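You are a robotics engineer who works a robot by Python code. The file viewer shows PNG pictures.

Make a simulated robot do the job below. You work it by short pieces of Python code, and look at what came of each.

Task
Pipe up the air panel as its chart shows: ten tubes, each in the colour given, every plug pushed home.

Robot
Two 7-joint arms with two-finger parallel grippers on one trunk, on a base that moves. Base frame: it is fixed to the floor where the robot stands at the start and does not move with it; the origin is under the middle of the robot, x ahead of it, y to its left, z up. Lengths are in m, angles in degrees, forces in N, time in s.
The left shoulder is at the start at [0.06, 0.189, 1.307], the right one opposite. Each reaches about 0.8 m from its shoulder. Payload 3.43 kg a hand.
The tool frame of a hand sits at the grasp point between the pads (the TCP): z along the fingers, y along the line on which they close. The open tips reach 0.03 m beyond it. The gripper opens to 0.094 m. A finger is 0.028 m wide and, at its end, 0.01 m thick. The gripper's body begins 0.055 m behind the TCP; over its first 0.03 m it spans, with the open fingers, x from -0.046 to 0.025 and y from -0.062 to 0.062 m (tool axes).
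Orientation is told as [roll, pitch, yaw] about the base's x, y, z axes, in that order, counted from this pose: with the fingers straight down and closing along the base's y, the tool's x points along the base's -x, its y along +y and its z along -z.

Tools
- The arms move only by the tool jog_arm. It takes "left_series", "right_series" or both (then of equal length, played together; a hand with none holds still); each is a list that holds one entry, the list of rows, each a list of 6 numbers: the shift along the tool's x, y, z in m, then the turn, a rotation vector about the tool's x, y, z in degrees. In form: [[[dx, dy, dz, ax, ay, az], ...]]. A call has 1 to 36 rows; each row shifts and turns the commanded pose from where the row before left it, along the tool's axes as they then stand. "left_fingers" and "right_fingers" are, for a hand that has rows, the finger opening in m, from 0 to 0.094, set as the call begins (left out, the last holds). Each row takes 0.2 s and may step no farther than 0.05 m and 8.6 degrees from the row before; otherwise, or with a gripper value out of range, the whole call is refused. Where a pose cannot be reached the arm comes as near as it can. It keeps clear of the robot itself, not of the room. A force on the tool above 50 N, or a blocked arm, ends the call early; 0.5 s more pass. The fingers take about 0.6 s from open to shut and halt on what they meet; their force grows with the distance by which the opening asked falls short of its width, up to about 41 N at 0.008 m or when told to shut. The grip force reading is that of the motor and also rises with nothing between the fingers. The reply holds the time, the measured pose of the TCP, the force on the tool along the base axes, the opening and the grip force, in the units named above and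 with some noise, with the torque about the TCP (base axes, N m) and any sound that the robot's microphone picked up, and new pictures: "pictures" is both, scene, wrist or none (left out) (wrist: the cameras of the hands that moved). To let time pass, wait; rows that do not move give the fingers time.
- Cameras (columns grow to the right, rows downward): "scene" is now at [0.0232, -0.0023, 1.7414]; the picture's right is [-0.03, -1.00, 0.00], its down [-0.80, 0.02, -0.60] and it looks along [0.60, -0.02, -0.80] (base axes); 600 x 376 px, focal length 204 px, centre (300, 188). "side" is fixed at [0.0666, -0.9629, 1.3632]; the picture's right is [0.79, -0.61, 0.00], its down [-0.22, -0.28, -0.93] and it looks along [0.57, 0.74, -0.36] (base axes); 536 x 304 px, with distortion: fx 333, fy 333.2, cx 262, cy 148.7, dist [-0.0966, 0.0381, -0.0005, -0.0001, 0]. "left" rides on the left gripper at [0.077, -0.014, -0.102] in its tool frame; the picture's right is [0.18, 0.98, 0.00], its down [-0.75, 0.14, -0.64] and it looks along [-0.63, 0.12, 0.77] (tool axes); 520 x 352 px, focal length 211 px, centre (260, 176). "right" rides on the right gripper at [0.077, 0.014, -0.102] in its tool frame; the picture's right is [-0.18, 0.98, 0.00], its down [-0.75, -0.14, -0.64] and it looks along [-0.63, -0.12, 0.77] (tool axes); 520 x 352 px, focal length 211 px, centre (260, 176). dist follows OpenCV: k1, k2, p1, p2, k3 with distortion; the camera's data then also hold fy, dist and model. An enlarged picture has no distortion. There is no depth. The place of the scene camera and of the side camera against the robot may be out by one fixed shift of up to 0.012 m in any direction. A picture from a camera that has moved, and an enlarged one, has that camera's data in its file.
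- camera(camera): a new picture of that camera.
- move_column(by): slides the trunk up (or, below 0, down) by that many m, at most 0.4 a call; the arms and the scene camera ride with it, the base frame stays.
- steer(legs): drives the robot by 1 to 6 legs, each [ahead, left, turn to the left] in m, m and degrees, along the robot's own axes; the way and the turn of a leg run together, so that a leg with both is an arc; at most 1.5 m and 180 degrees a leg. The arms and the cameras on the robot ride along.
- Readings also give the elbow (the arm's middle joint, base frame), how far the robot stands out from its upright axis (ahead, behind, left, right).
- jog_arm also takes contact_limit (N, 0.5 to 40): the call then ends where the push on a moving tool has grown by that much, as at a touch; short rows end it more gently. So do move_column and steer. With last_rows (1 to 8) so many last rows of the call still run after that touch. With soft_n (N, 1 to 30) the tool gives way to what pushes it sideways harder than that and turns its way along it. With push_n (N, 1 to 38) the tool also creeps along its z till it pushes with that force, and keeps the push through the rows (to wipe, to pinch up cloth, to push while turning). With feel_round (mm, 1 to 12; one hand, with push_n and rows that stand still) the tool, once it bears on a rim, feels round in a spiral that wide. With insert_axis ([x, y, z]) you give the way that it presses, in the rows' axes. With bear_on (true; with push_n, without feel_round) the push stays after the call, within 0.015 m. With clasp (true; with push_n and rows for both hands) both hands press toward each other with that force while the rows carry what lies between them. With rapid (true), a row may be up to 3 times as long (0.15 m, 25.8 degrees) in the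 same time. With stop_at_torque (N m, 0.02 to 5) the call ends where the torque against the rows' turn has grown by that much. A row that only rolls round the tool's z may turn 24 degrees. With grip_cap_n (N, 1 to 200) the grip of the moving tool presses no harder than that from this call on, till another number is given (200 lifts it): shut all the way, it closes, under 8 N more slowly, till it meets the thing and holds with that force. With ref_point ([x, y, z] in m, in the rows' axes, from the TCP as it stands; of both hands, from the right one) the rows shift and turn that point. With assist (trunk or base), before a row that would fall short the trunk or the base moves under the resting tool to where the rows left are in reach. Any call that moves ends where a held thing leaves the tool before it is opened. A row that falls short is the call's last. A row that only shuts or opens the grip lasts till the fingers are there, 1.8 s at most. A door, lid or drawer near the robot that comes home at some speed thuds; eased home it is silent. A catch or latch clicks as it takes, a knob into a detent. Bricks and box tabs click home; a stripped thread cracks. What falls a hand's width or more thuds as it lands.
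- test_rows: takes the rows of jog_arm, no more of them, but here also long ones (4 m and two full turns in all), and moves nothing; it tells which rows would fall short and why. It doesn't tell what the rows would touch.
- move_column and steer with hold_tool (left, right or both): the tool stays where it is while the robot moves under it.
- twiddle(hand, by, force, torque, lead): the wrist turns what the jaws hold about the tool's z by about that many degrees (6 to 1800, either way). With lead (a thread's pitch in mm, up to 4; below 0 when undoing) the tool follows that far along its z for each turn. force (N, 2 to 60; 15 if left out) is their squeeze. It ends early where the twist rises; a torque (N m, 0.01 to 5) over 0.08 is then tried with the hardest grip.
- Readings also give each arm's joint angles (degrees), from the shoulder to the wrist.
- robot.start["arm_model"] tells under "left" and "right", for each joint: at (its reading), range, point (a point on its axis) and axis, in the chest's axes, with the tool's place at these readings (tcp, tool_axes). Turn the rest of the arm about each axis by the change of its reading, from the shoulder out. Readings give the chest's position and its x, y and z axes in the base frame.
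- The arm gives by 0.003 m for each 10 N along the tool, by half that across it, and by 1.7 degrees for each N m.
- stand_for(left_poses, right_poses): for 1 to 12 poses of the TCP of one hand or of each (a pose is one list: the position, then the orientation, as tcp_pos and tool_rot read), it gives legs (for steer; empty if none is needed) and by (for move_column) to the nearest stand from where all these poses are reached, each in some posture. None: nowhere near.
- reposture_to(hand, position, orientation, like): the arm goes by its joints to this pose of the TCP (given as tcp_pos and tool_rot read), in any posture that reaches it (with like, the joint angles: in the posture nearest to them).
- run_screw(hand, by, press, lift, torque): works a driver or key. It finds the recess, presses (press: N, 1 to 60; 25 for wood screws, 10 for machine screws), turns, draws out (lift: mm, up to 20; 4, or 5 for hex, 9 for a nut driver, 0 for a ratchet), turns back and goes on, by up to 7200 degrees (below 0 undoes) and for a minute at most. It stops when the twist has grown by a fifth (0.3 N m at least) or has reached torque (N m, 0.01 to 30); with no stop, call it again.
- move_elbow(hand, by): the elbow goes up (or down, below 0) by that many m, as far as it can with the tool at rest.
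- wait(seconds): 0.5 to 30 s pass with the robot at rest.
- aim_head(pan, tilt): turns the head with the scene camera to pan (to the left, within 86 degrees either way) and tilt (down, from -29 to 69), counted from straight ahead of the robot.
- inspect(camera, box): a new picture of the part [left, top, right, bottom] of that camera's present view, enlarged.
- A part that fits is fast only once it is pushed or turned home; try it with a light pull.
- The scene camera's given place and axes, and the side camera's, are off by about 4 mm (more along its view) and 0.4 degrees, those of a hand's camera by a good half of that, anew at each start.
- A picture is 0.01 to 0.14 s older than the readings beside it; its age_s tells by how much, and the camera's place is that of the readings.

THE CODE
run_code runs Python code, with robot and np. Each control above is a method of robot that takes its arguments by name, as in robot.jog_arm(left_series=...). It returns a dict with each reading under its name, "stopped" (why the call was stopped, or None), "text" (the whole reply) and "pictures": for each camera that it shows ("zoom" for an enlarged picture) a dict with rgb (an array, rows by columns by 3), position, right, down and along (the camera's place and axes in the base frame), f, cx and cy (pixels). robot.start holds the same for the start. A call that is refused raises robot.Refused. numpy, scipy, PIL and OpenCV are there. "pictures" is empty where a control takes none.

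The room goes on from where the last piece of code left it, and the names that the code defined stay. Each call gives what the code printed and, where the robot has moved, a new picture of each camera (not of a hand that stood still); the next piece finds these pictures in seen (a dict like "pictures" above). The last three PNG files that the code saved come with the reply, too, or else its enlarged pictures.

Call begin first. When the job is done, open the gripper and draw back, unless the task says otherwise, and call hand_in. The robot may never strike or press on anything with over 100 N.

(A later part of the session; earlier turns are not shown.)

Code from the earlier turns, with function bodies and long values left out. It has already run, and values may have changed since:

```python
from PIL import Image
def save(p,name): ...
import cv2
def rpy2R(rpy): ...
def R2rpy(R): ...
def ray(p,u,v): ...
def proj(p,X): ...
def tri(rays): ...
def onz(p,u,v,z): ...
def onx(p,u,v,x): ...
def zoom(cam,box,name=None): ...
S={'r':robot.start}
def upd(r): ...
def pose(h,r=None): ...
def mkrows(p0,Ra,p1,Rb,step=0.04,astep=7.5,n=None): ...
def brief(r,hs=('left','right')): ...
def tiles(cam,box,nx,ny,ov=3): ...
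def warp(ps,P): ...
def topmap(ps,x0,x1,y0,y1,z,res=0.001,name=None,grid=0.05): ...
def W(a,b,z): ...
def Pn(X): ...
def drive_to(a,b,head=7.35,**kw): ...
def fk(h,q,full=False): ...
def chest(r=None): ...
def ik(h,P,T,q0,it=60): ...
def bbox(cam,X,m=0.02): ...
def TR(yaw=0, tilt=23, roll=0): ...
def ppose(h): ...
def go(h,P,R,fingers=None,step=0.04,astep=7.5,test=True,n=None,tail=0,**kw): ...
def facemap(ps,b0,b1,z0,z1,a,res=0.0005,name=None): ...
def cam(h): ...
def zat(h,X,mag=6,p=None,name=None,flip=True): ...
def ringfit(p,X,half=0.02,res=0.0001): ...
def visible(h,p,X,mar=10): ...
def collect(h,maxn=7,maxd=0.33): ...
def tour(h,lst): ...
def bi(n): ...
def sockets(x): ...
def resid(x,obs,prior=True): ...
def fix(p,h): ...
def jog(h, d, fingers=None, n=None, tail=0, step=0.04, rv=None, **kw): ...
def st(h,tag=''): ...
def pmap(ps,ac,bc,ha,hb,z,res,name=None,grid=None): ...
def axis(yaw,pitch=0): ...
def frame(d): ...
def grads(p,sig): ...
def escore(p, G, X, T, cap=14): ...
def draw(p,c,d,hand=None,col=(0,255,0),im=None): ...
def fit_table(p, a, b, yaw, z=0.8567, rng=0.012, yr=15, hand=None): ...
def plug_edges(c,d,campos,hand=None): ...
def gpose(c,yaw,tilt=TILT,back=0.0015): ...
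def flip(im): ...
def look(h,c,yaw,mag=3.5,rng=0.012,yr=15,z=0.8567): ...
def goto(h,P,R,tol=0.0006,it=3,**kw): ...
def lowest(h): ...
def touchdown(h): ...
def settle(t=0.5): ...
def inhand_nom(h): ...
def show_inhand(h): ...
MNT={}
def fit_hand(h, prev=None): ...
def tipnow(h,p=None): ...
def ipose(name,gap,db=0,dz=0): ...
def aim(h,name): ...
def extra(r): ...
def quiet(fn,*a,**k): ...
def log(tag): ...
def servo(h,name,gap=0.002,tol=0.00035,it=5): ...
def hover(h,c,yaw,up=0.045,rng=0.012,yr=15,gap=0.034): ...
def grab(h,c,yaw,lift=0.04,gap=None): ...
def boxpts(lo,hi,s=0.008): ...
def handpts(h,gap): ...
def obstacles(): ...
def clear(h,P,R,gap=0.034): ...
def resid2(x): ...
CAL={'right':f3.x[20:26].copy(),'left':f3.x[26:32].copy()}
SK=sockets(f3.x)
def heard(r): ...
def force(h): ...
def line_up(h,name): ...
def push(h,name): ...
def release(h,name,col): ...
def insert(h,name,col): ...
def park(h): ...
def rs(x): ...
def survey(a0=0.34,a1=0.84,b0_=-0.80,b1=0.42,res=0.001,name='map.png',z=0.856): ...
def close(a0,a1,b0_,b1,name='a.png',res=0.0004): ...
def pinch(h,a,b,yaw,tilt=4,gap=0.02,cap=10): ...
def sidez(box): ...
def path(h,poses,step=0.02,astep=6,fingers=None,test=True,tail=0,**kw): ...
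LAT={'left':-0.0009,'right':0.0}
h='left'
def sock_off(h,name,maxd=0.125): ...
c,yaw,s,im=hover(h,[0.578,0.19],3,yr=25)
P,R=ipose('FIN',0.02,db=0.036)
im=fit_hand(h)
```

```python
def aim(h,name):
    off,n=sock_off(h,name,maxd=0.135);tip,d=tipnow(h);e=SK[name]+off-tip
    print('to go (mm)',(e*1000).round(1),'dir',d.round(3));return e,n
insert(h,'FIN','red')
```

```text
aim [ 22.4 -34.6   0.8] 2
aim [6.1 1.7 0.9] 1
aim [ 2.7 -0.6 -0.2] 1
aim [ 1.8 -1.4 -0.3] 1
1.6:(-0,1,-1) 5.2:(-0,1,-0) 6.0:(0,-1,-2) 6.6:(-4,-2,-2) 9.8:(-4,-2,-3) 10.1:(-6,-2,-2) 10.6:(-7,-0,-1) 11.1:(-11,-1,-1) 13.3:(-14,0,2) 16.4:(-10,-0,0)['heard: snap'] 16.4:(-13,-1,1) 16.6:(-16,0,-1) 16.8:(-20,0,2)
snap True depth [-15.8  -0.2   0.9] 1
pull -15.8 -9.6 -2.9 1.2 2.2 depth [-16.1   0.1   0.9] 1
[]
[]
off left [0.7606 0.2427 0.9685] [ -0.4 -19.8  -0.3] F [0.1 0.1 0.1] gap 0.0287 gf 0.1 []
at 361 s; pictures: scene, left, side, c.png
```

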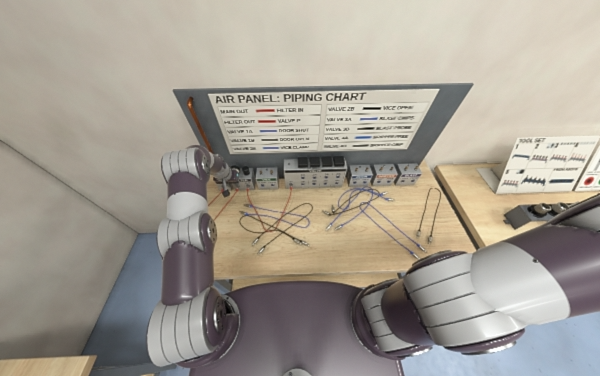

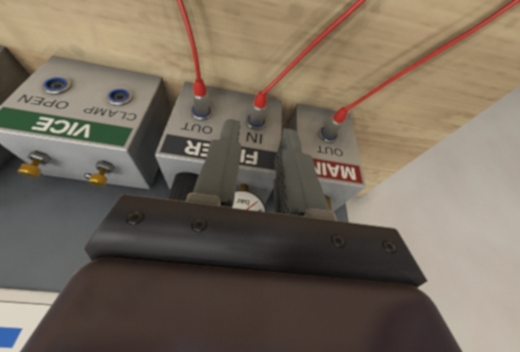

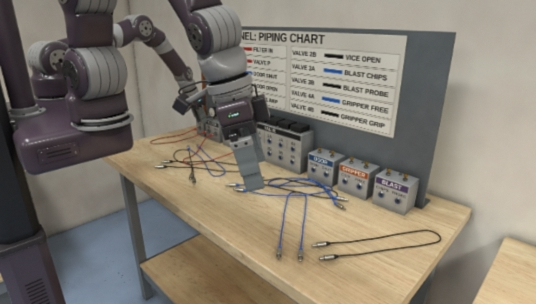

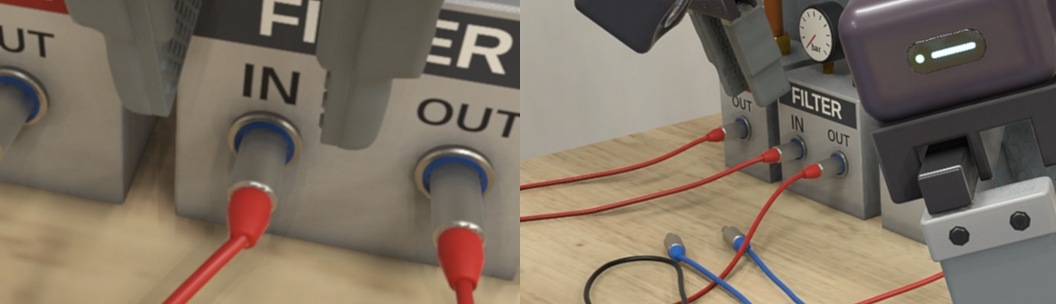

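```python
park('left');settle()
im=survey(0.52,0.82,-0.58,-0.14,0.0004,'a.png')
z=zoom('side',[220,160,360,225],'b.png')
```

```text
at 366 s; pictures: scene, left, side, a.png, b.png
```

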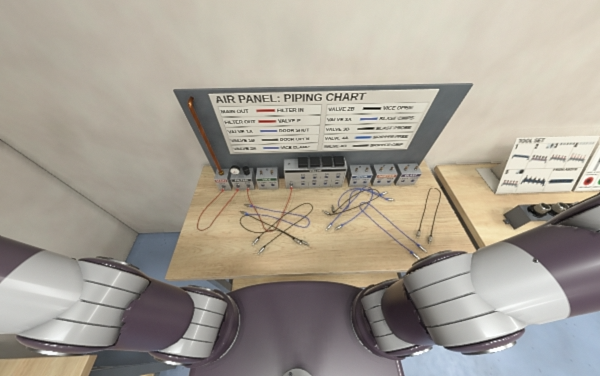

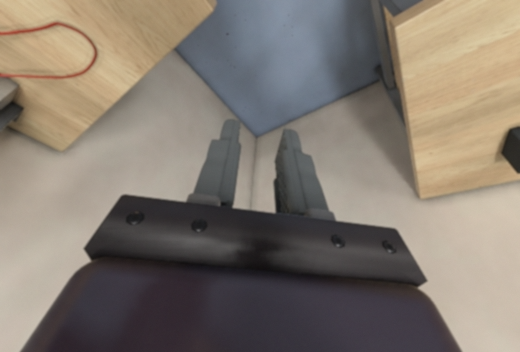

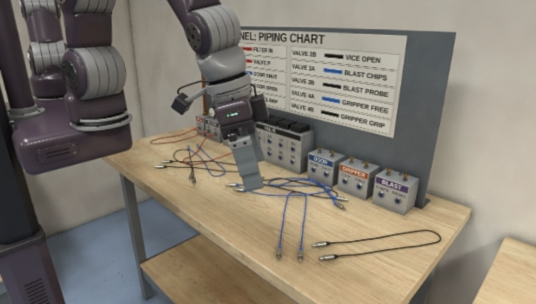

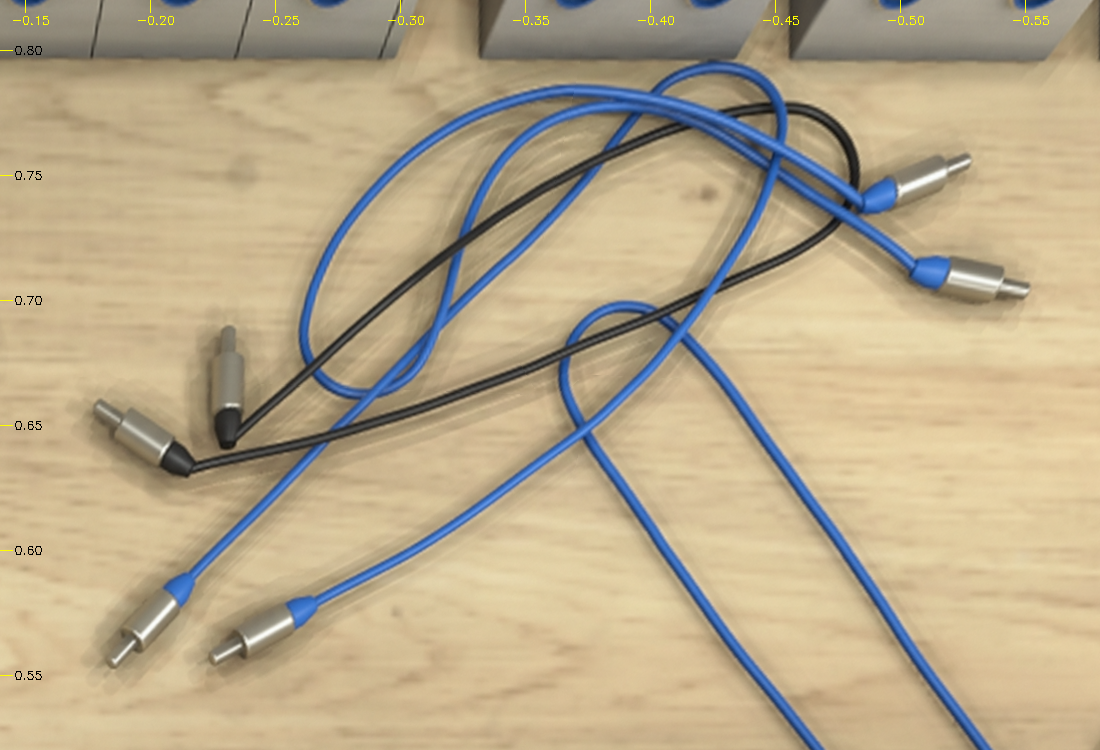

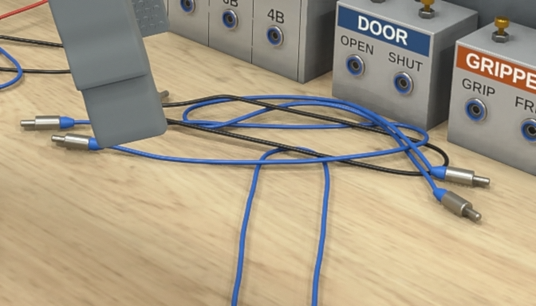

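```python
r=drive_to(0.125,-0.22);r=upd(robot.move_column(by=-0.05))
h='right';c=[0.753,-0.516];yaw=-63
print('clear',clear(h,*gpose(c,yaw)),clear(h,*gpose(c,yaw),gap=0.026))
P,R=gpose(c,yaw);go(h,P+W(-0.03,0,0.12),R,fingers=0.03)
c,yaw,s,im=hover(h,c,yaw,gap=0.03);Image.fromarray(im).save('b.png');print('clear',clear(h,*gpose(c,yaw),gap=0.03))
```

```text
base [ 0.1273 -0.2203  0.    ] 7.5 None [0.261, 0.259, 0.599, 0.613]
clear 0.0 0.0
hover right [ 0.744  -0.496   0.9332] [  0.2 -19.8 -63. ] F [-0.1 -0.4  0.6] gap 0.0295 gf 0.0 []
plug [ 0.7518 -0.5144  0.8567] -67.5 score 0.66
clear 0.0
at 374 s; pictures: scene, right, left, side, b.png
```

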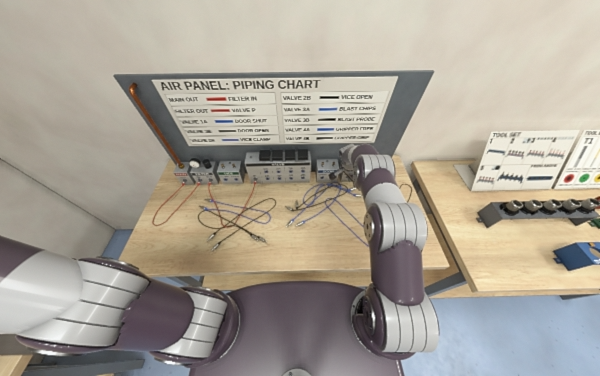

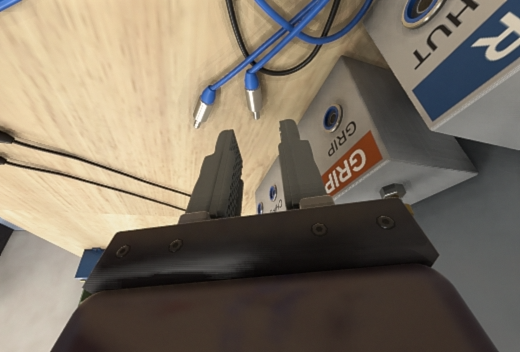

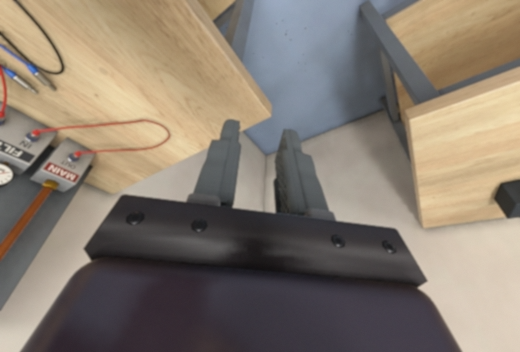

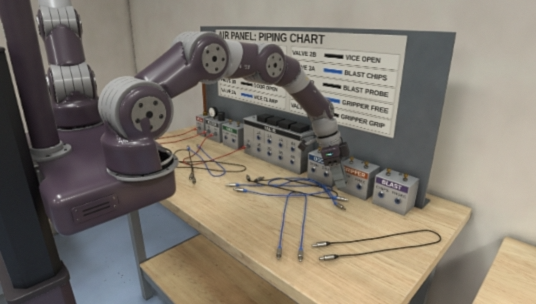

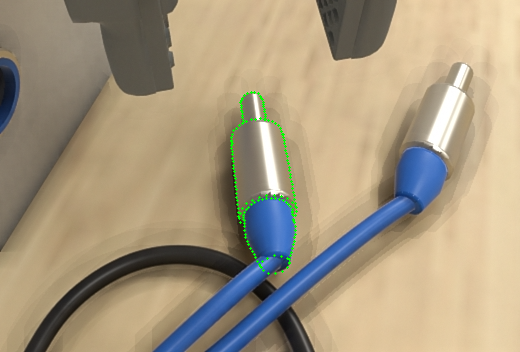

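```python
B1=(c.copy(),yaw)
for y_ in(-60,-50,-45,-40,-30): print(y_,round(clear(h,*gpose(c,y_),gap=0.036),4))
def hover(h,c,yaw,up=0.045,rng=0.012,yr=15,gap=0.032):
    P,R=gpose(c,yaw);cl=clear(h,P,R,gap);print('clear',round(cl,4));assert clear(h,P+[0,0,up],R,gap)>0.004
    go(h,P+[0,0,up],R,fingers=gap);settle();st(h,'hover')
    return look(h,c,yaw,rng=rng,yr=yr)
jog(h,W(-0.05,0,0.04))
c,yaw,s,im=hover(h,[0.68,-0.231],0);Image.fromarray(im).save('b.png')
```

```text
-60 0.0
-50 0.0025
-45 0.0062
-40 0.0102
-30 0.0192
clear 0.122
hover right [ 0.6585 -0.2309  0.9267] [ -0.2 -20.   -0.3] F [-0.2 -0.9  0.2] gap 0.0317 gf 0.2 []
plug [ 0.675  -0.2296  0.8567] -0.2 score 0.54
at 377 s; pictures: scene, right, side, b.png
```

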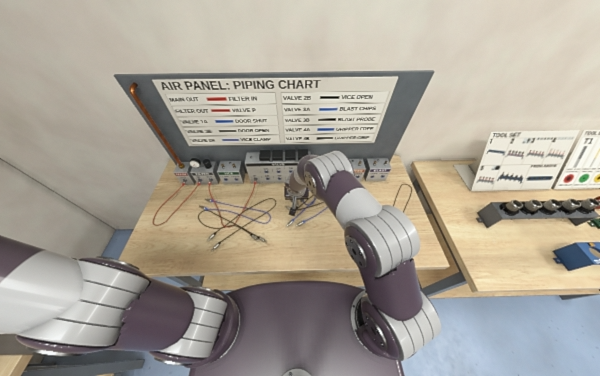

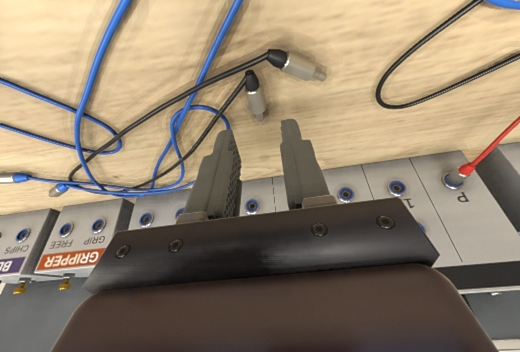

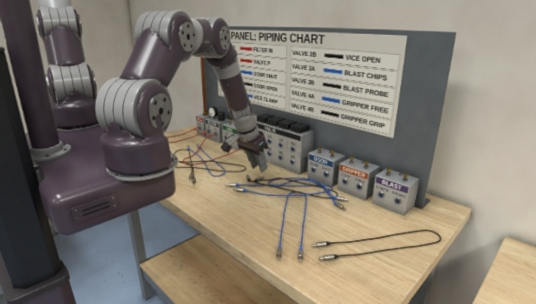

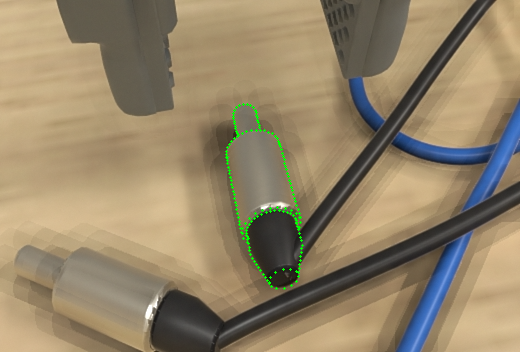

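```python
def brush(h,c,yaw,slide=0.022,gap=0.026):
    P,R=gpose(c,yaw);P1=P+axis(yaw)*slide
    go(h,P1+[0,0,0.02],R,fingers=gap);go(h,P1+[0,0,0.007],R,test=False);touchdown(h)
    jog(h,[0,0,0.0008]);jog(h,-axis(yaw)*(slide+0.004),step=0.004,contact_limit=4);jog(h,axis(yaw)*0.004+np.array([0,0,0.006]));settle();st(h,'brushed')
    return look(h,c,yaw,rng=0.012,yr=25)
c,yaw,s,im=brush(h,c,yaw);Image.fromarray(im).save('b.png')
```

```text
STOPPED: stopped in row 9 (right hand): the force on the tool changed by as much as was asked; the commanded pose now l
touch right [ 0.6749 -0.2287  0.8833] [  0.2 -20.   -0.3] F [-0.6 -0.2  0.4] gap 0.0256 gf 0.0 []
brushed right [ 0.6525 -0.2292  0.8903] [  0.2 -20.   -0.3] F [ 0.6 -0.3 -0.9] gap 0.0256 gf 0.0 []
plug [ 0.6668 -0.223   0.8567] -0.1 score 0.64
at 385 s; pictures: scene, right, side, b.png
```

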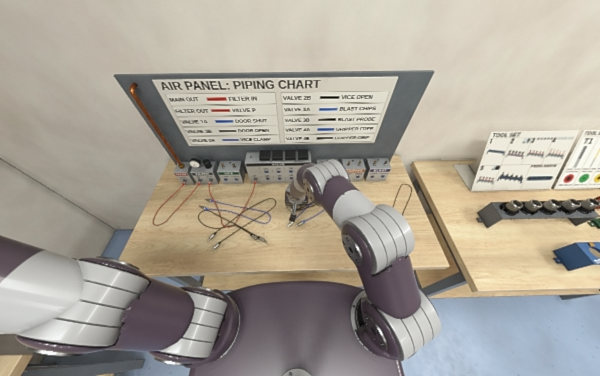

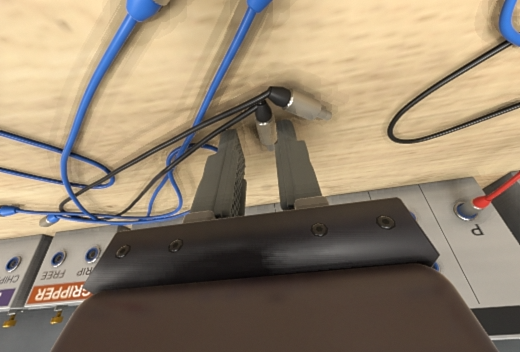

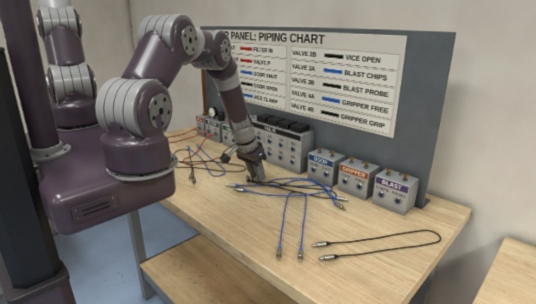

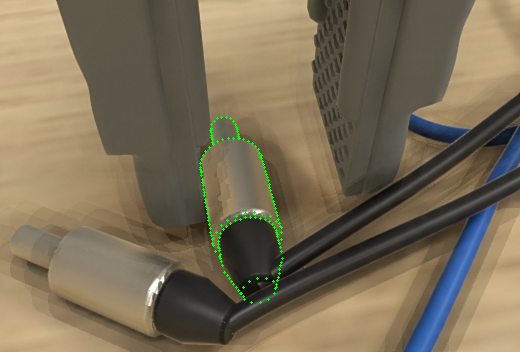

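```python
jog(h,W(0.001,0.005,0),tail=1);touchdown(h)
jog(h,[0,0,0.0003],fingers=0.0,tail=5);st(h,'shut')
jog(h,[0,0,0.025],step=0.01)
P,R=gpose([0.725,-0.185],55)
path(h,[(W(0.705,-0.225,0.91),TR(25,20)),(P+[0,0,0.008],R)],step=0.012);settle();st(h)
z=zat(h,inhand_nom(h)[0],mag=2.5,name='b.png')
```

```text
STOPPED: stopped in row 11 (right hand): the force on the tool changed by as much as was asked; the commanded pose now 
touch right [ 0.6529 -0.2253  0.883 ] [  0.2 -20.   -0.3] F [-0.3 -1.1 -0.1] gap 0.0256 gf 0.0 []
shut right [ 0.6529 -0.2255  0.8836] [  0.1 -19.9  -0.3] F [ 0.7 -0.4  0.7] gap 0.0117 gf 41.2 []
 right [ 0.7137 -0.2066  0.892 ] [ -0.  -20.2  54.8] F [-0.6  1.1 -0.4] gap 0.0117 gf 40.8 []
at 394 s; pictures: scene, right, side, b.png
```

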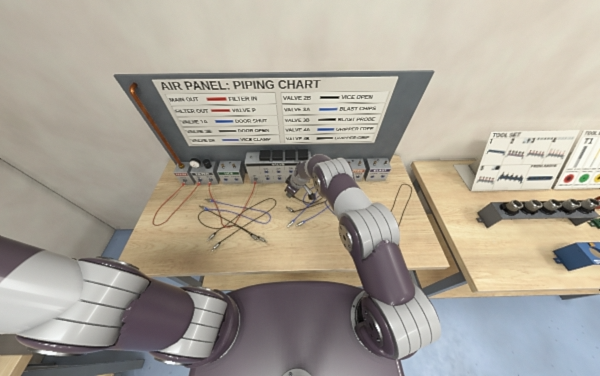

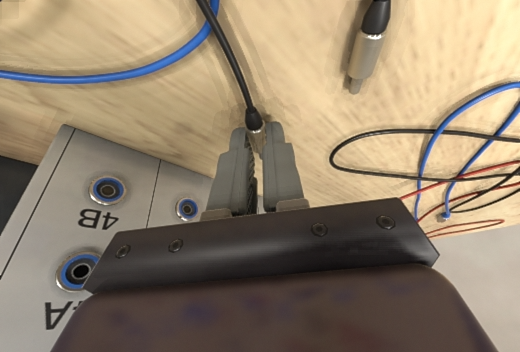

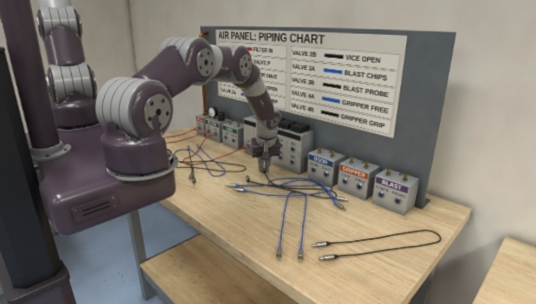

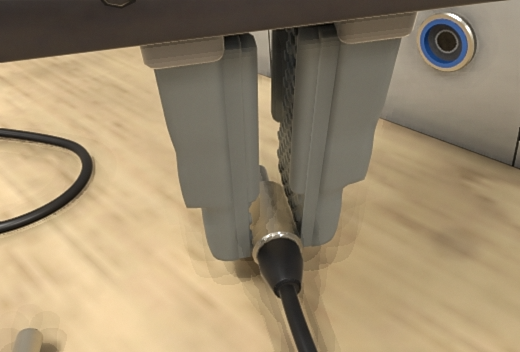

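```python
touchdown(h);jog(h,[0,0,0.0003],fingers=0.032,tail=3);jog(h,[0,0,0.012]);settle()
c=Pn(inhand_nom(h)[0]-axis(55)*0.009)
c,yaw,s,im=look(h,c,55);print(clear(h,*gpose(c,yaw)));assert s>0.5
grab(h,c,yaw)
P,R=ipose('4B',0.014);path(h,[(P+W(-0.02,0.01,0.005),R),(P,R)]);settle();st(h)
im=fit_hand(h);e,n=aim(h,'4B');Image.fromarray(im).save('b.png')
```

```text
STOPPED: stopped in row 11 (right hand): the force on the tool changed by as much as was asked; the commanded pose now 
touch right [ 0.7133 -0.2069  0.8839] [ -0.  -20.2  54.8] F [-0.4  1.1  0.5] gap 0.0117 gf 41.0 []
plug [ 0.7191 -0.1971  0.8567] 54.2 score 0.64
0.03245745749090678
plug [ 0.72   -0.1967  0.8567] 54.0 score 0.59
STOPPED: stopped in row 9 (right hand): the force on the tool changed by as much as was asked; the commanded pose now l
touch right [ 0.7052 -0.2164  0.8823] [  0.  -19.9  54. ] F [-0.3  0.3 -0.5] gap 0.0315 gf 0.1 []
lowest 0.8493
fine [ 0.8 -1.   0.2] 0.63
shut right [ 0.7063 -0.2167  0.8831] [  0.  -19.9  54. ] F [ 0.1 -1.1  0.5] gap 0.0114 gf 40.8 []
lifted right [ 0.7071 -0.2158  0.9234] [  0.  -19.9  54. ] F [-0.6  0.2  0.6] gap 0.0114 gf 40.9 []
inhand ax,lat,up(mm) [ 0.2  0.  -0. ] pitch,yaw [ 0.  -0.2] score 0.74 tip off [ 0.2 -0.1 -0. ]
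 right [ 0.7438 -0.2634  0.9164] [  0.2 -19.8  -0.1] F [ 1.3  0.7 -0.5] gap 0.0114 gf 40.8 []
inhand ax,lat,up(mm) [ 0.1 -0.  -0.4] pitch,yaw [-1.1  0.6] score 0.66 tip off [ 0.1  0.3 -1.1]
rings [('3B', array([ 0.1, -0.8]), 8.66), ('DOPEN', array([-0.6, -0.8]), 8.69), ('2B', array([ 0.4, -0.8]), 8.72)] off [-0.7 -0.1 -0.4]
to go (mm) [15.4 -0.8  0.2] dir [ 1.     0.01  -0.022]
at 410 s; pictures: scene, right, side, a.png, b.png
```

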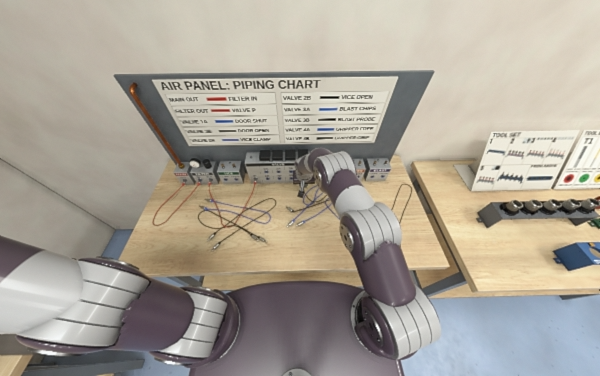

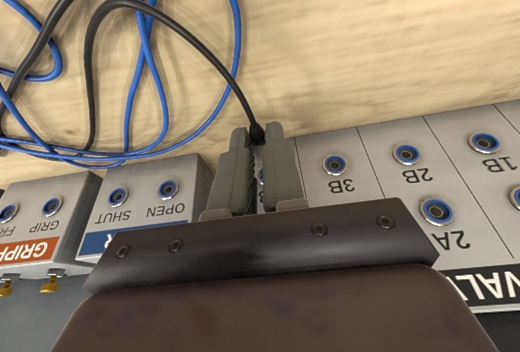

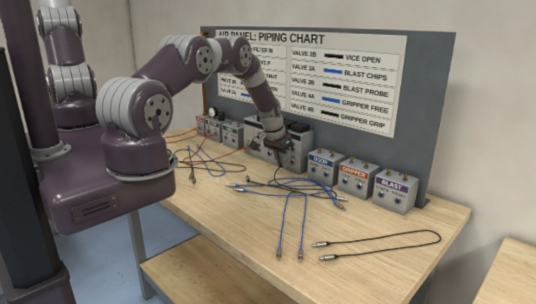

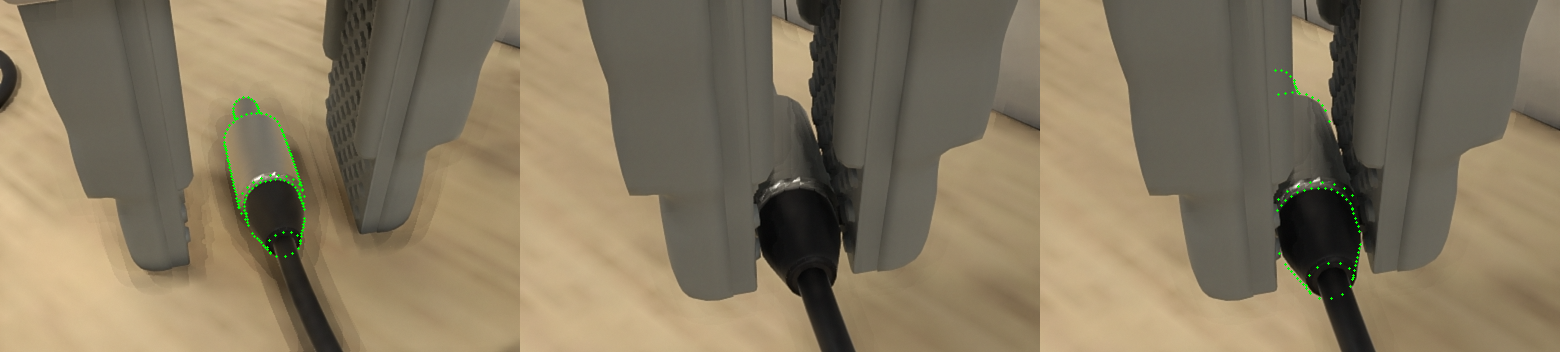

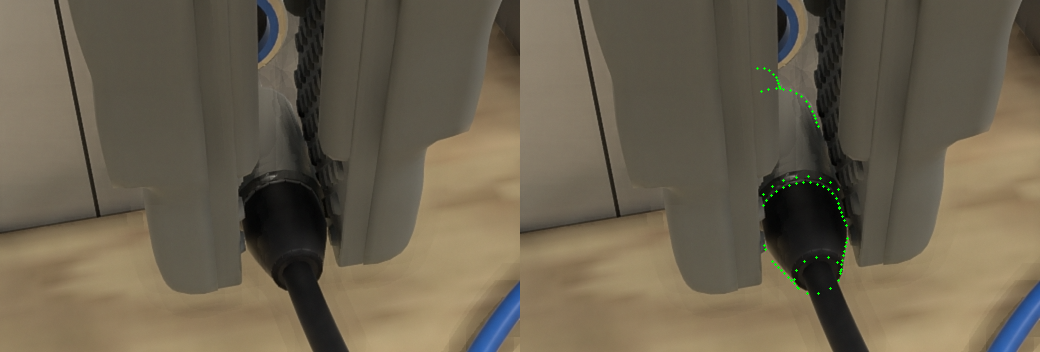

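```python
_fit_hand=fit_hand
def fit_hand(h):
    im=_fit_hand(h);S.setdefault('tips',[]).append(S['tip'+h].copy());S['tip'+h]=np.mean(S['tips'][-4:],0);return im
_grab=grab
def grab(h,c,yaw,**k):
    S['tips']=[];assert clear(h,*gpose(c,yaw),gap=S['r'][h+'_finger_gap'])>0.002
    _grab(h,c,yaw,**k)
S['tips']=[S['tipright'].copy()]
jog(h,W(-0.02,0,0));settle();fit_hand(h);fit_hand(h)
insert(h,'4B','black')
```

```text
inhand ax,lat,up(mm) [ 0.5 -0.  -0.5] pitch,yaw [-0.8  0.6] score 0.73 tip off [ 0.5  0.3 -0.9]
inhand ax,lat,up(mm) [ 0.8 -0.  -0.6] pitch,yaw [-0.4  0.6] score 0.73 tip off [ 0.8  0.3 -0.9]
aim [34.6 -1.2  1.9] 3
aim [ 5.6 -0.3 -2.1] 3
aim [3.3 0.5 0.8] 3
aim [1.  0.5 0.9] 3
2.4:(-0,-0,1) 5.3:(-0,0,-0) 6.4:(-1,1,-0) 7.6:(-2,2,0) 8.5:(-5,-0,1) 10.9:(-4,1,2) 11.1:(-8,1,1) 12.3:(-11,0,3) 13.9:(-14,3,4) 18.2:(-8,3,1)['heard: snap'] 18.7:(-14,2,1) 18.2:(-16,4,2) 18.5:(-20,2,2)
snap True depth [-15.9  -0.3   1.3] 3
pull -15.8 -8.4 -2.1 1.4 3.0 depth [-15.9  -0.3   1.2] 3
[]
[]
off right [ 0.7554 -0.2657  0.9675] [ -0.2 -19.9   0.2] F [-0.   0.6 -0.3] gap 0.0283 gf 0.1 []
at 432 s; pictures: scene, right, side, c.png
```

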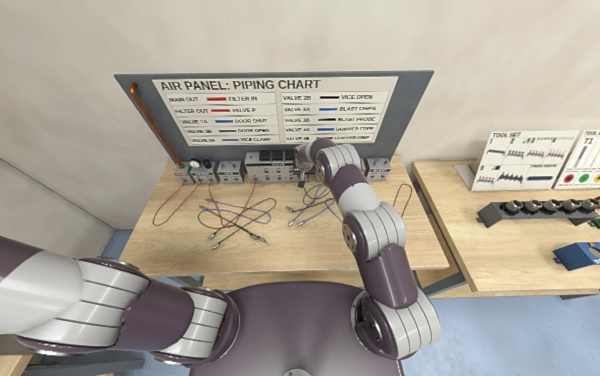

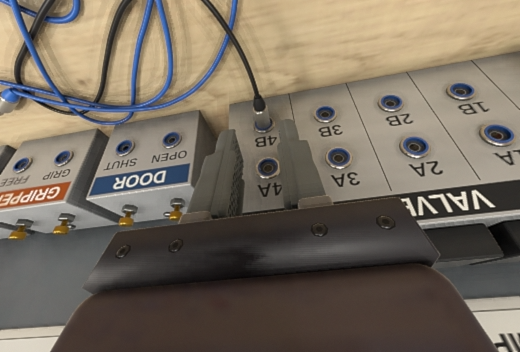

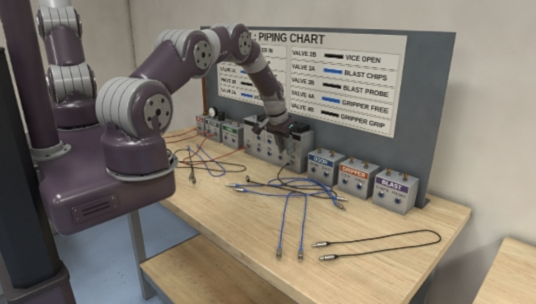

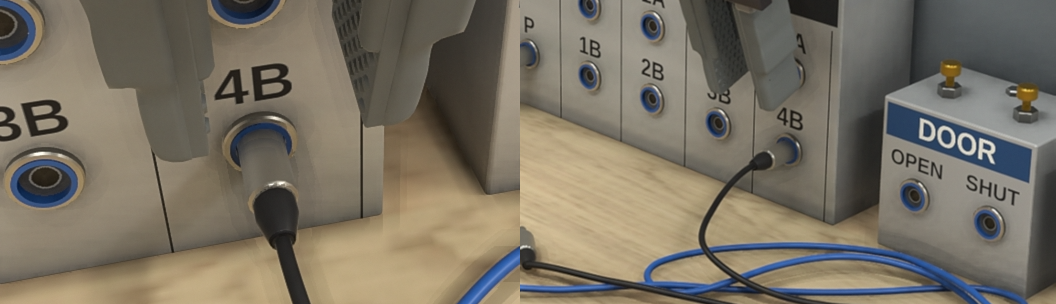

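```python
BIAS={'left':np.array([0,-0.0001,-0.0003]),'right':np.array([0,0.0001,-0.0006])}
def transit(h,c,yaw,z=0.99,gap=0.032,via=None):
    P,R=gpose(c,yaw);p,R0_=pose(h);pp=Pn(p);pts=[]
    pts.append((W(min(pp[0],0.71),pp[1],max(z,pp[2])),R0_))
    if via is not None: pts+=via
    q=Pn(P);pts.append((W(min(q[0],0.71),q[1],z),R))
    path(h,pts,step=0.04,astep=7.5,fingers=gap)
def putdown(h,c,yaw,z=0.93,via=[]):
    P,R=gpose(c,yaw);path(h,via+[(np.r_[P[:2],z],R),(P+[0,0,0.007],R)],step=0.015);touchdown(h)
    jog(h,[0,0,0.0003],fingers=0.032,tail=3);jog(h,[0,0,0.05],step=0.02);settle()
transit(h,[0.707,-0.54],-98)
c,yaw,s,im=hover(h,[0.707,-0.54],-98);Image.fromarray(im).save('b.png')
```

```text
clear 0.0224
hover right [ 0.7096 -0.515   0.9277] [  0.1 -20.  -98.2] F [ 0.3 -0.3  0.2] gap 0.0314 gf 0.1 []
plug [ 0.7062 -0.5366  0.8567] -102.0 score 0.73
at 437 s; pictures: scene, right, side, b.png
```

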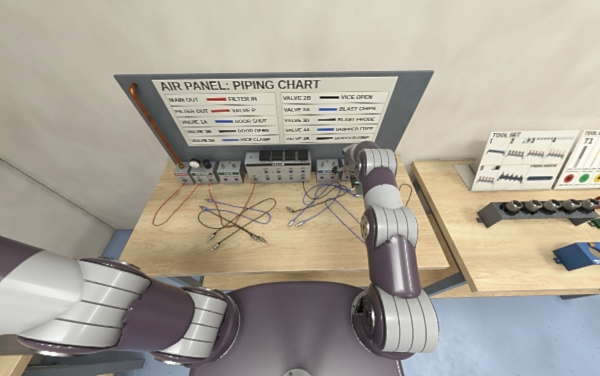

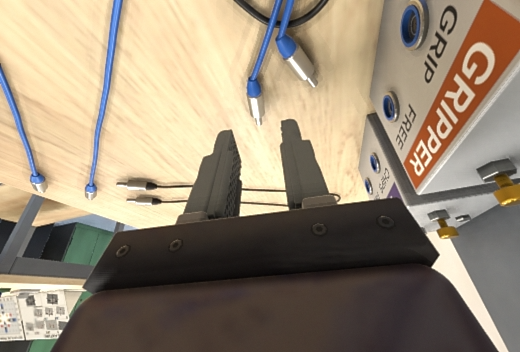

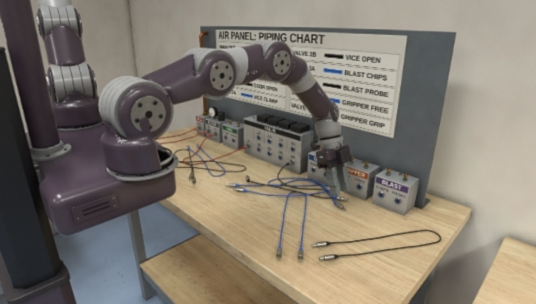

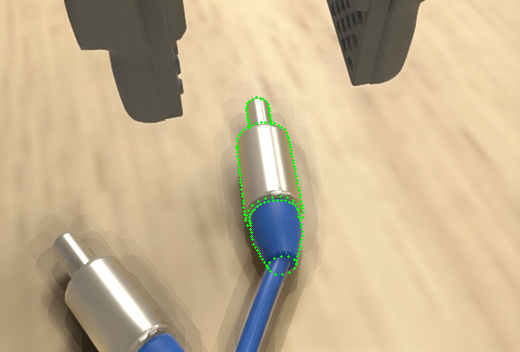

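```python
jog(h,[0,0,0],fingers=0.028,tail=2)
grab(h,c,yaw,lift=0.015)
putdown(h,[0.655,-0.575],-95,z=0.90)
B2=([0.655,-0.575],-95)
P,R=gpose(B1[0],-42);path(h,[(W(0.70,-0.51,0.94),R),(P+[0,0,0.04],R)],fingers=0.04);settle()
c,yaw,s,im=look(h,B1[0],B1[1],yr=25);Image.fromarray(im).save('b.png')
```

```text
plug [ 0.7073 -0.5377  0.8567] -102.1 score 0.73
STOPPED: stopped in row 12 (right hand): the force on the tool changed by as much as was asked; the commanded pose now 
touch right [ 0.7131 -0.5123  0.8835] [  -0.1  -19.7 -102.1] F [-0.7  0.1 -0.2] gap 0.0283 gf 0.1 []
lowest 0.8504
fine [ 1.2 -2.5  0.2] 0.77
shut right [ 0.7098 -0.513   0.8834] [   0.1  -19.7 -102.5] F [ 0.1  0.5 -0.3] gap 0.0116 gf 40.9 []
lifted right [ 0.7097 -0.5124  0.8982] [   0.1  -19.7 -102.5] F [0.5 0.6 0.2] gap 0.0116 gf 40.8 []
inhand ax,lat,up(mm) [0.3 0.1 0.9] pitch,yaw [-0.6 -0.4] score 0.83 tip off [ 0.3 -0.1  0.5]
STOPPED: stopped in row 11 (right hand): the force on the tool changed by as much as was asked; the commanded pose now 
touch right [ 0.6585 -0.5512  0.8831] [ -0.2 -19.8 -95.1] F [0.6 0.3 0.3] gap 0.0116 gf 40.9 []
plug [ 0.7428 -0.5012  0.8567] -89.9 score 0.14
at 457 s; pictures: scene, right, side, a.png, b.png
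```

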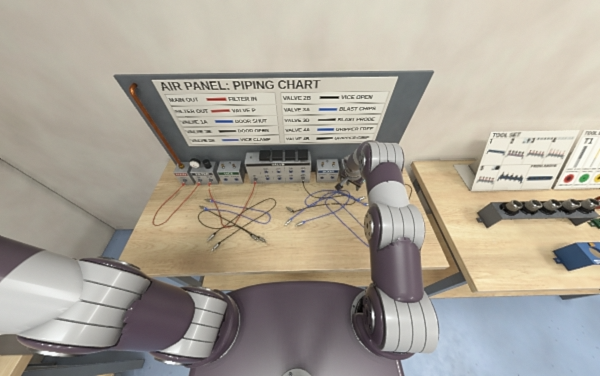

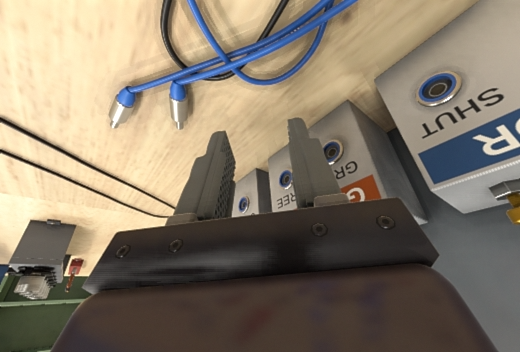

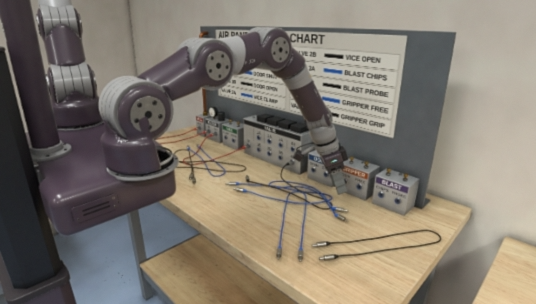

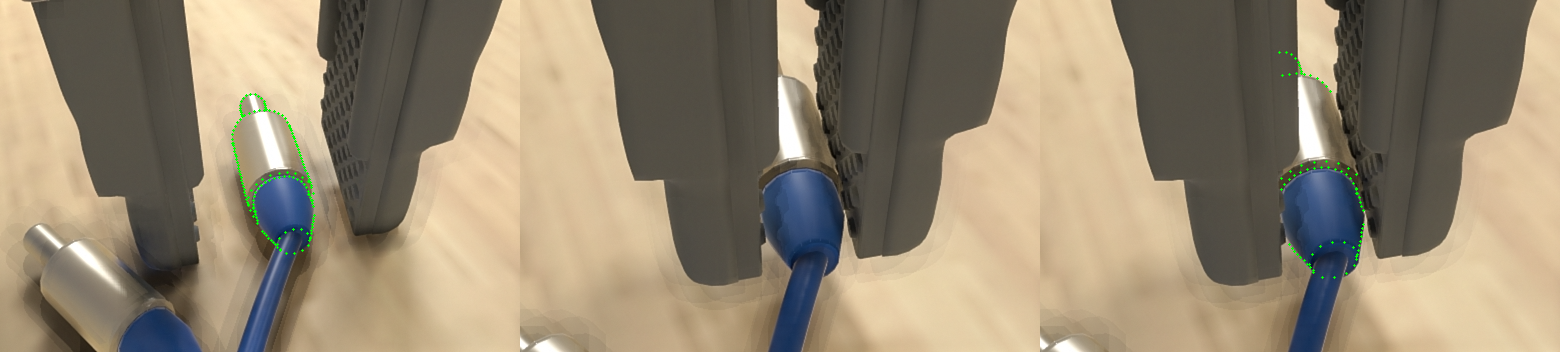

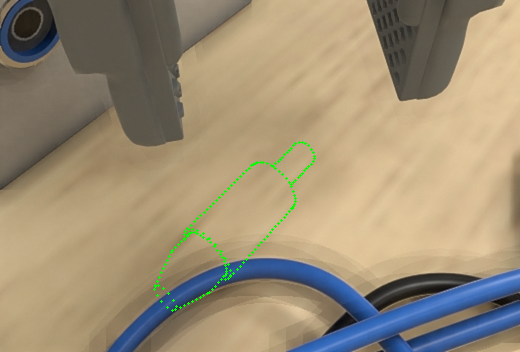

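```python
def pick_px(h,front,rear,p=None):
    p=fix(p or seen[h],h);a=Pn(onz(p,*front,0.8567));b=Pn(onz(p,*rear,0.8567));d=a-b
    return a,float(np.degrees(np.arctan2(d[1],d[0])))
c,yaw=pick_px(h,(180,119),(177,84));print(c,yaw)
c,yaw,s,im=look(h,c,yaw,yr=25);Image.fromarray(im).save('b.png')
jog(h,W(-0.04,0,0.08));park(h);settle()
im=survey(0.50,0.82,-0.64,-0.14,0.00045,'a.png')
```

```text
[ 0.696  -0.5505  0.8567] -66.50444652710033
plug [ 0.6948 -0.5485  0.8567] -68.2 score 0.71
at 461 s; pictures: scene, right, side, b.png, a.png
```

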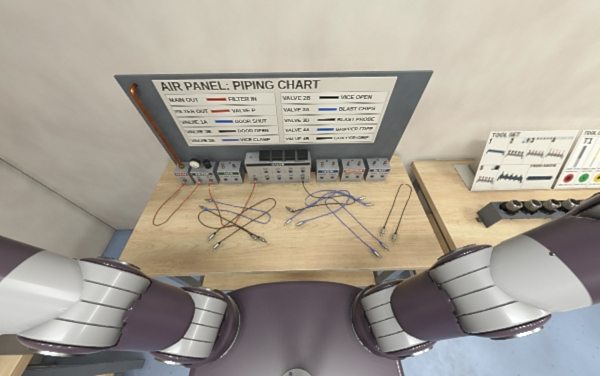

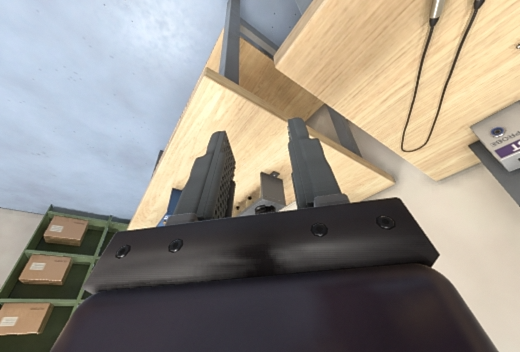

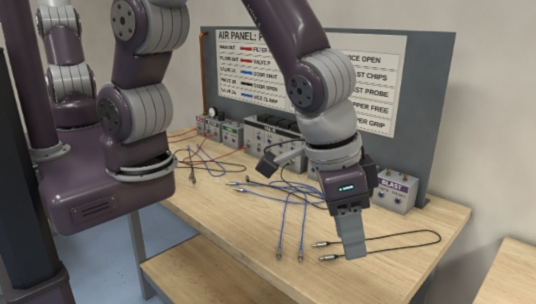

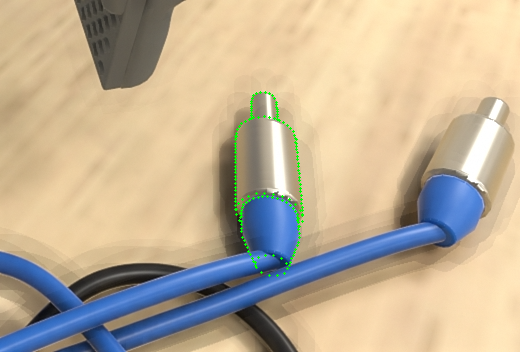

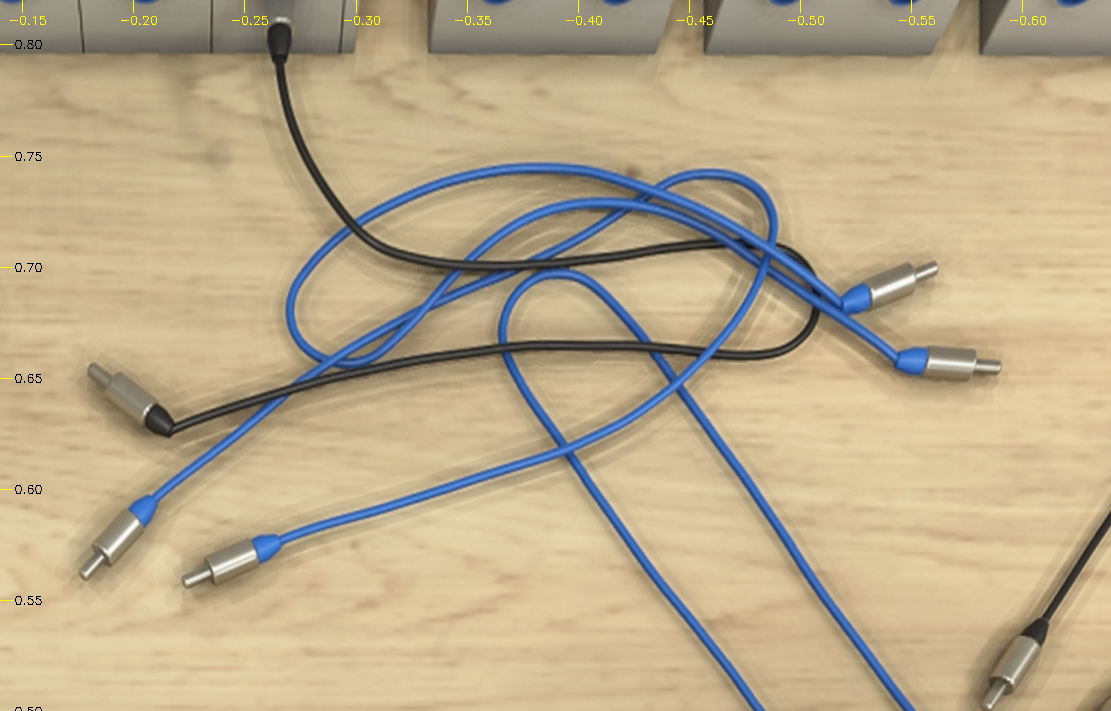

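```python
def vplug(c,yaw,dyaw=0,fwd=0):
    X=W(c[0],c[1],0.8567)-axis(yaw)*0.0165+axis(yaw+dyaw)*(0.0165+fwd);return Pn(X),yaw+dyaw
def grab(h,c,yaw,lift=0.04,gap=0.028,dyaw=0,fwd=0):
    S['tips']=[];P,R=gpose(*vplug(c,yaw,dyaw,fwd));assert clear(h,P,R,gap)>0.002
    go(h,P+[0,0,0.022],R,fingers=gap,tail=1);settle()
    c,yaw,s,im1=look(h,c,yaw,rng=0.004,yr=5)
    P,R=gpose(*vplug(c,yaw,dyaw,fwd));go(h,P+[0,0,0.008],R,test=False)
    touchdown(h);settle();zl=lowest(h);print('lowest',round(zl,4))
    p=fix(zat(h,W(*c)-axis(yaw)*0.012,mag=3.5),h);C=np.array([p['right'],p['down'],p['along']])
    if zl>0.8528:
        Image.fromarray(flip(p['rgb'])).save('a.png');raise RuntimeError('stopped high')
    cc=CAL[h];Cm=cv2.Rodrigues(cc[3:])[0].T@MNT[h][1].T;pm=MNT[h][0]+MNT[h][1]@cc[:3]
    Rt=C.T@Cm;Pt=p['position']-Rt@pm;zl=min((Pt+Rt@np.array([sx*0.014,0,0.03]))[2] for sx in(1,-1))
    c2,y2,s=fit_table(p,c[0],c[1],yaw,z=zl+0.0063,rng=0.005,yr=5);im2=flip(draw(p,W(*c2),axis(y2)))
    d=gpose(*vplug(c2,y2,dyaw,fwd))[0]-Pt-frame(axis(y2))[:,1]*LAT[h];d[2]=0.0002;print('fine',(d@frame(axis(y2))*1000).round(1),round(s,2))
    if np.linalg.norm(d)>0.006 or s<0.4: Image.fromarray(im2).save('a.png');raise RuntimeError('odd')
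    if np.linalg.norm(d)>0.0008: jog(h,d,tail=1)
    jog(h,[0,0,0],fingers=0.0,tail=5);st(h,'shut')
    jog(h,[0,0,lift],step=0.015);settle();st(h,'lifted')
    im3=fit_hand(h)
    Image.fromarray(np.hstack([im2,im3])).save('a.png')
def carry(h,name,z=0.96,via=[],db=0.0,gap=0.02):
    P,R=ipose(name,gap,db=db);q=Pn(P)
    r=path(h,via+[(W(0.705,q[1],max(z,q[2])),R),(P,R)],step=0.02,astep=7);settle();st(h,'before')
    im=fit_hand(h);e,n=aim(h,name);Image.fromarray(im).save('b.png')
transit(h,c,yaw)
c,yaw,s,im=hover(h,c,yaw)
grab(h,c,yaw,dyaw=12,gap=0.027,lift=0.06)
carry(h,'4A',z=0.975,via=[(W(0.68,-0.44,0.975),TR(-20,20))])
```

```text
clear 0.0494
hover right [ 0.6874 -0.5265  0.9266] [ -0.1 -20.  -68.1] F [-0.3  0.5 -0.2] gap 0.0319 gf 0.0 []
plug [ 0.6953 -0.5486  0.8567] -68.2 score 0.68
plug [ 0.6953 -0.5501  0.8567] -68.1 score 0.6
STOPPED: stopped in row 9 (right hand): the force on the tool changed by as much as was asked; the commanded pose now l
touch right [ 0.6849 -0.526   0.8864] [  0.  -19.6 -55.8] F [0.7 0.7 1. ] gap 0.0274 gf 0.2 []
lowest 0.8535
Traceback (most recent call last):
  File "code62", line 29, in <module>
    grab(h,c,yaw,dyaw=12,gap=0.027,lift=0.06)
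    ~~~~^^^^^^^^^^^^^^^^^^^^^^^^^^^^^^^^^^^^^
  File "code62", line 12, in grab
    Image.fromarray(flip(p['rgb'])).save('a.png');raise RuntimeError('stopped high')
                                                  ^^^^^^^^^^^^^^^^^^^^^^^^^^^^^^^^^^
RuntimeError: stopped high
at 471 s; pictures: scene, right, side, a.png
```

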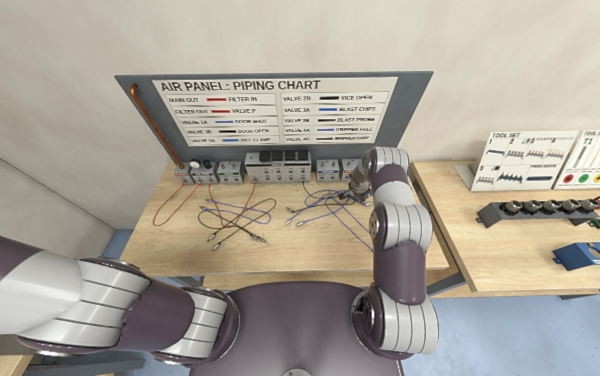

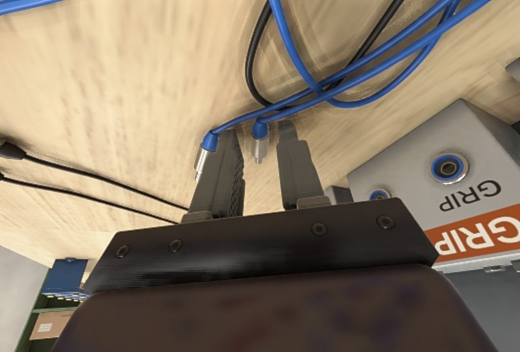

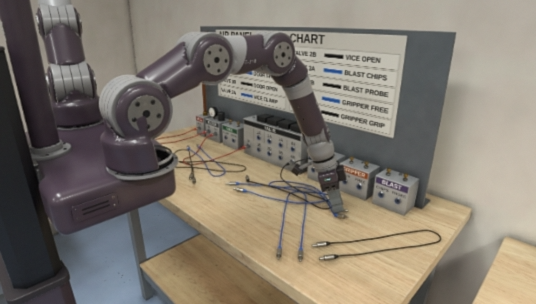

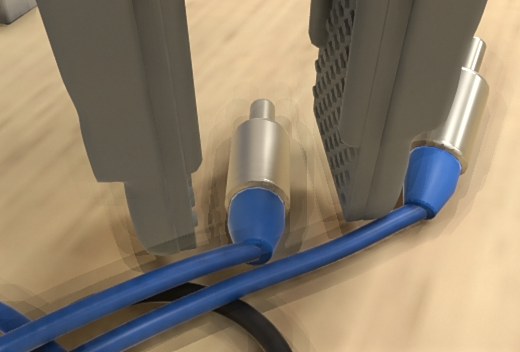

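```python
yh=-56
jog(h,[0,0,0.006]);jog(h,axis(yh)*0.007+frame(axis(yh))[:,1]*0.003,tail=1);zl=touchdown(h);print(zl)
jog(h,[0,0,0.0008]);jog(h,-axis(yh)*0.007,step=0.002,contact_limit=4);settle();st(h)
c,yaw,s,im=look(h,c,yaw,rng=0.008);Image.fromarray(im).save('b.png')
print((gpose(*vplug(c,yaw,yh-yaw))[0]-pose(h)[0])@frame(axis(yh))*1000)
```

```text
STOPPED: stopped in row 14 (right hand): the force on the tool changed by as much as was asked; the commanded pose now 
touch right [ 0.6907 -0.5291  0.8827] [  0.  -19.7 -55.8] F [ 0.1 -0.8 -0.2] gap 0.0274 gf 0.1 []
0.8497365500377158
 right [ 0.6885 -0.525   0.8852] [  0.1 -19.7 -55.8] F [ 0.2 -0.6 -0.3] gap 0.0274 gf 0.1 []
plug [ 0.6968 -0.5472  0.8567] -67.7 score 0.62
[-1.5247 -2.2078 -1.8209]
at 478 s; pictures: scene, right, side, b.png
```

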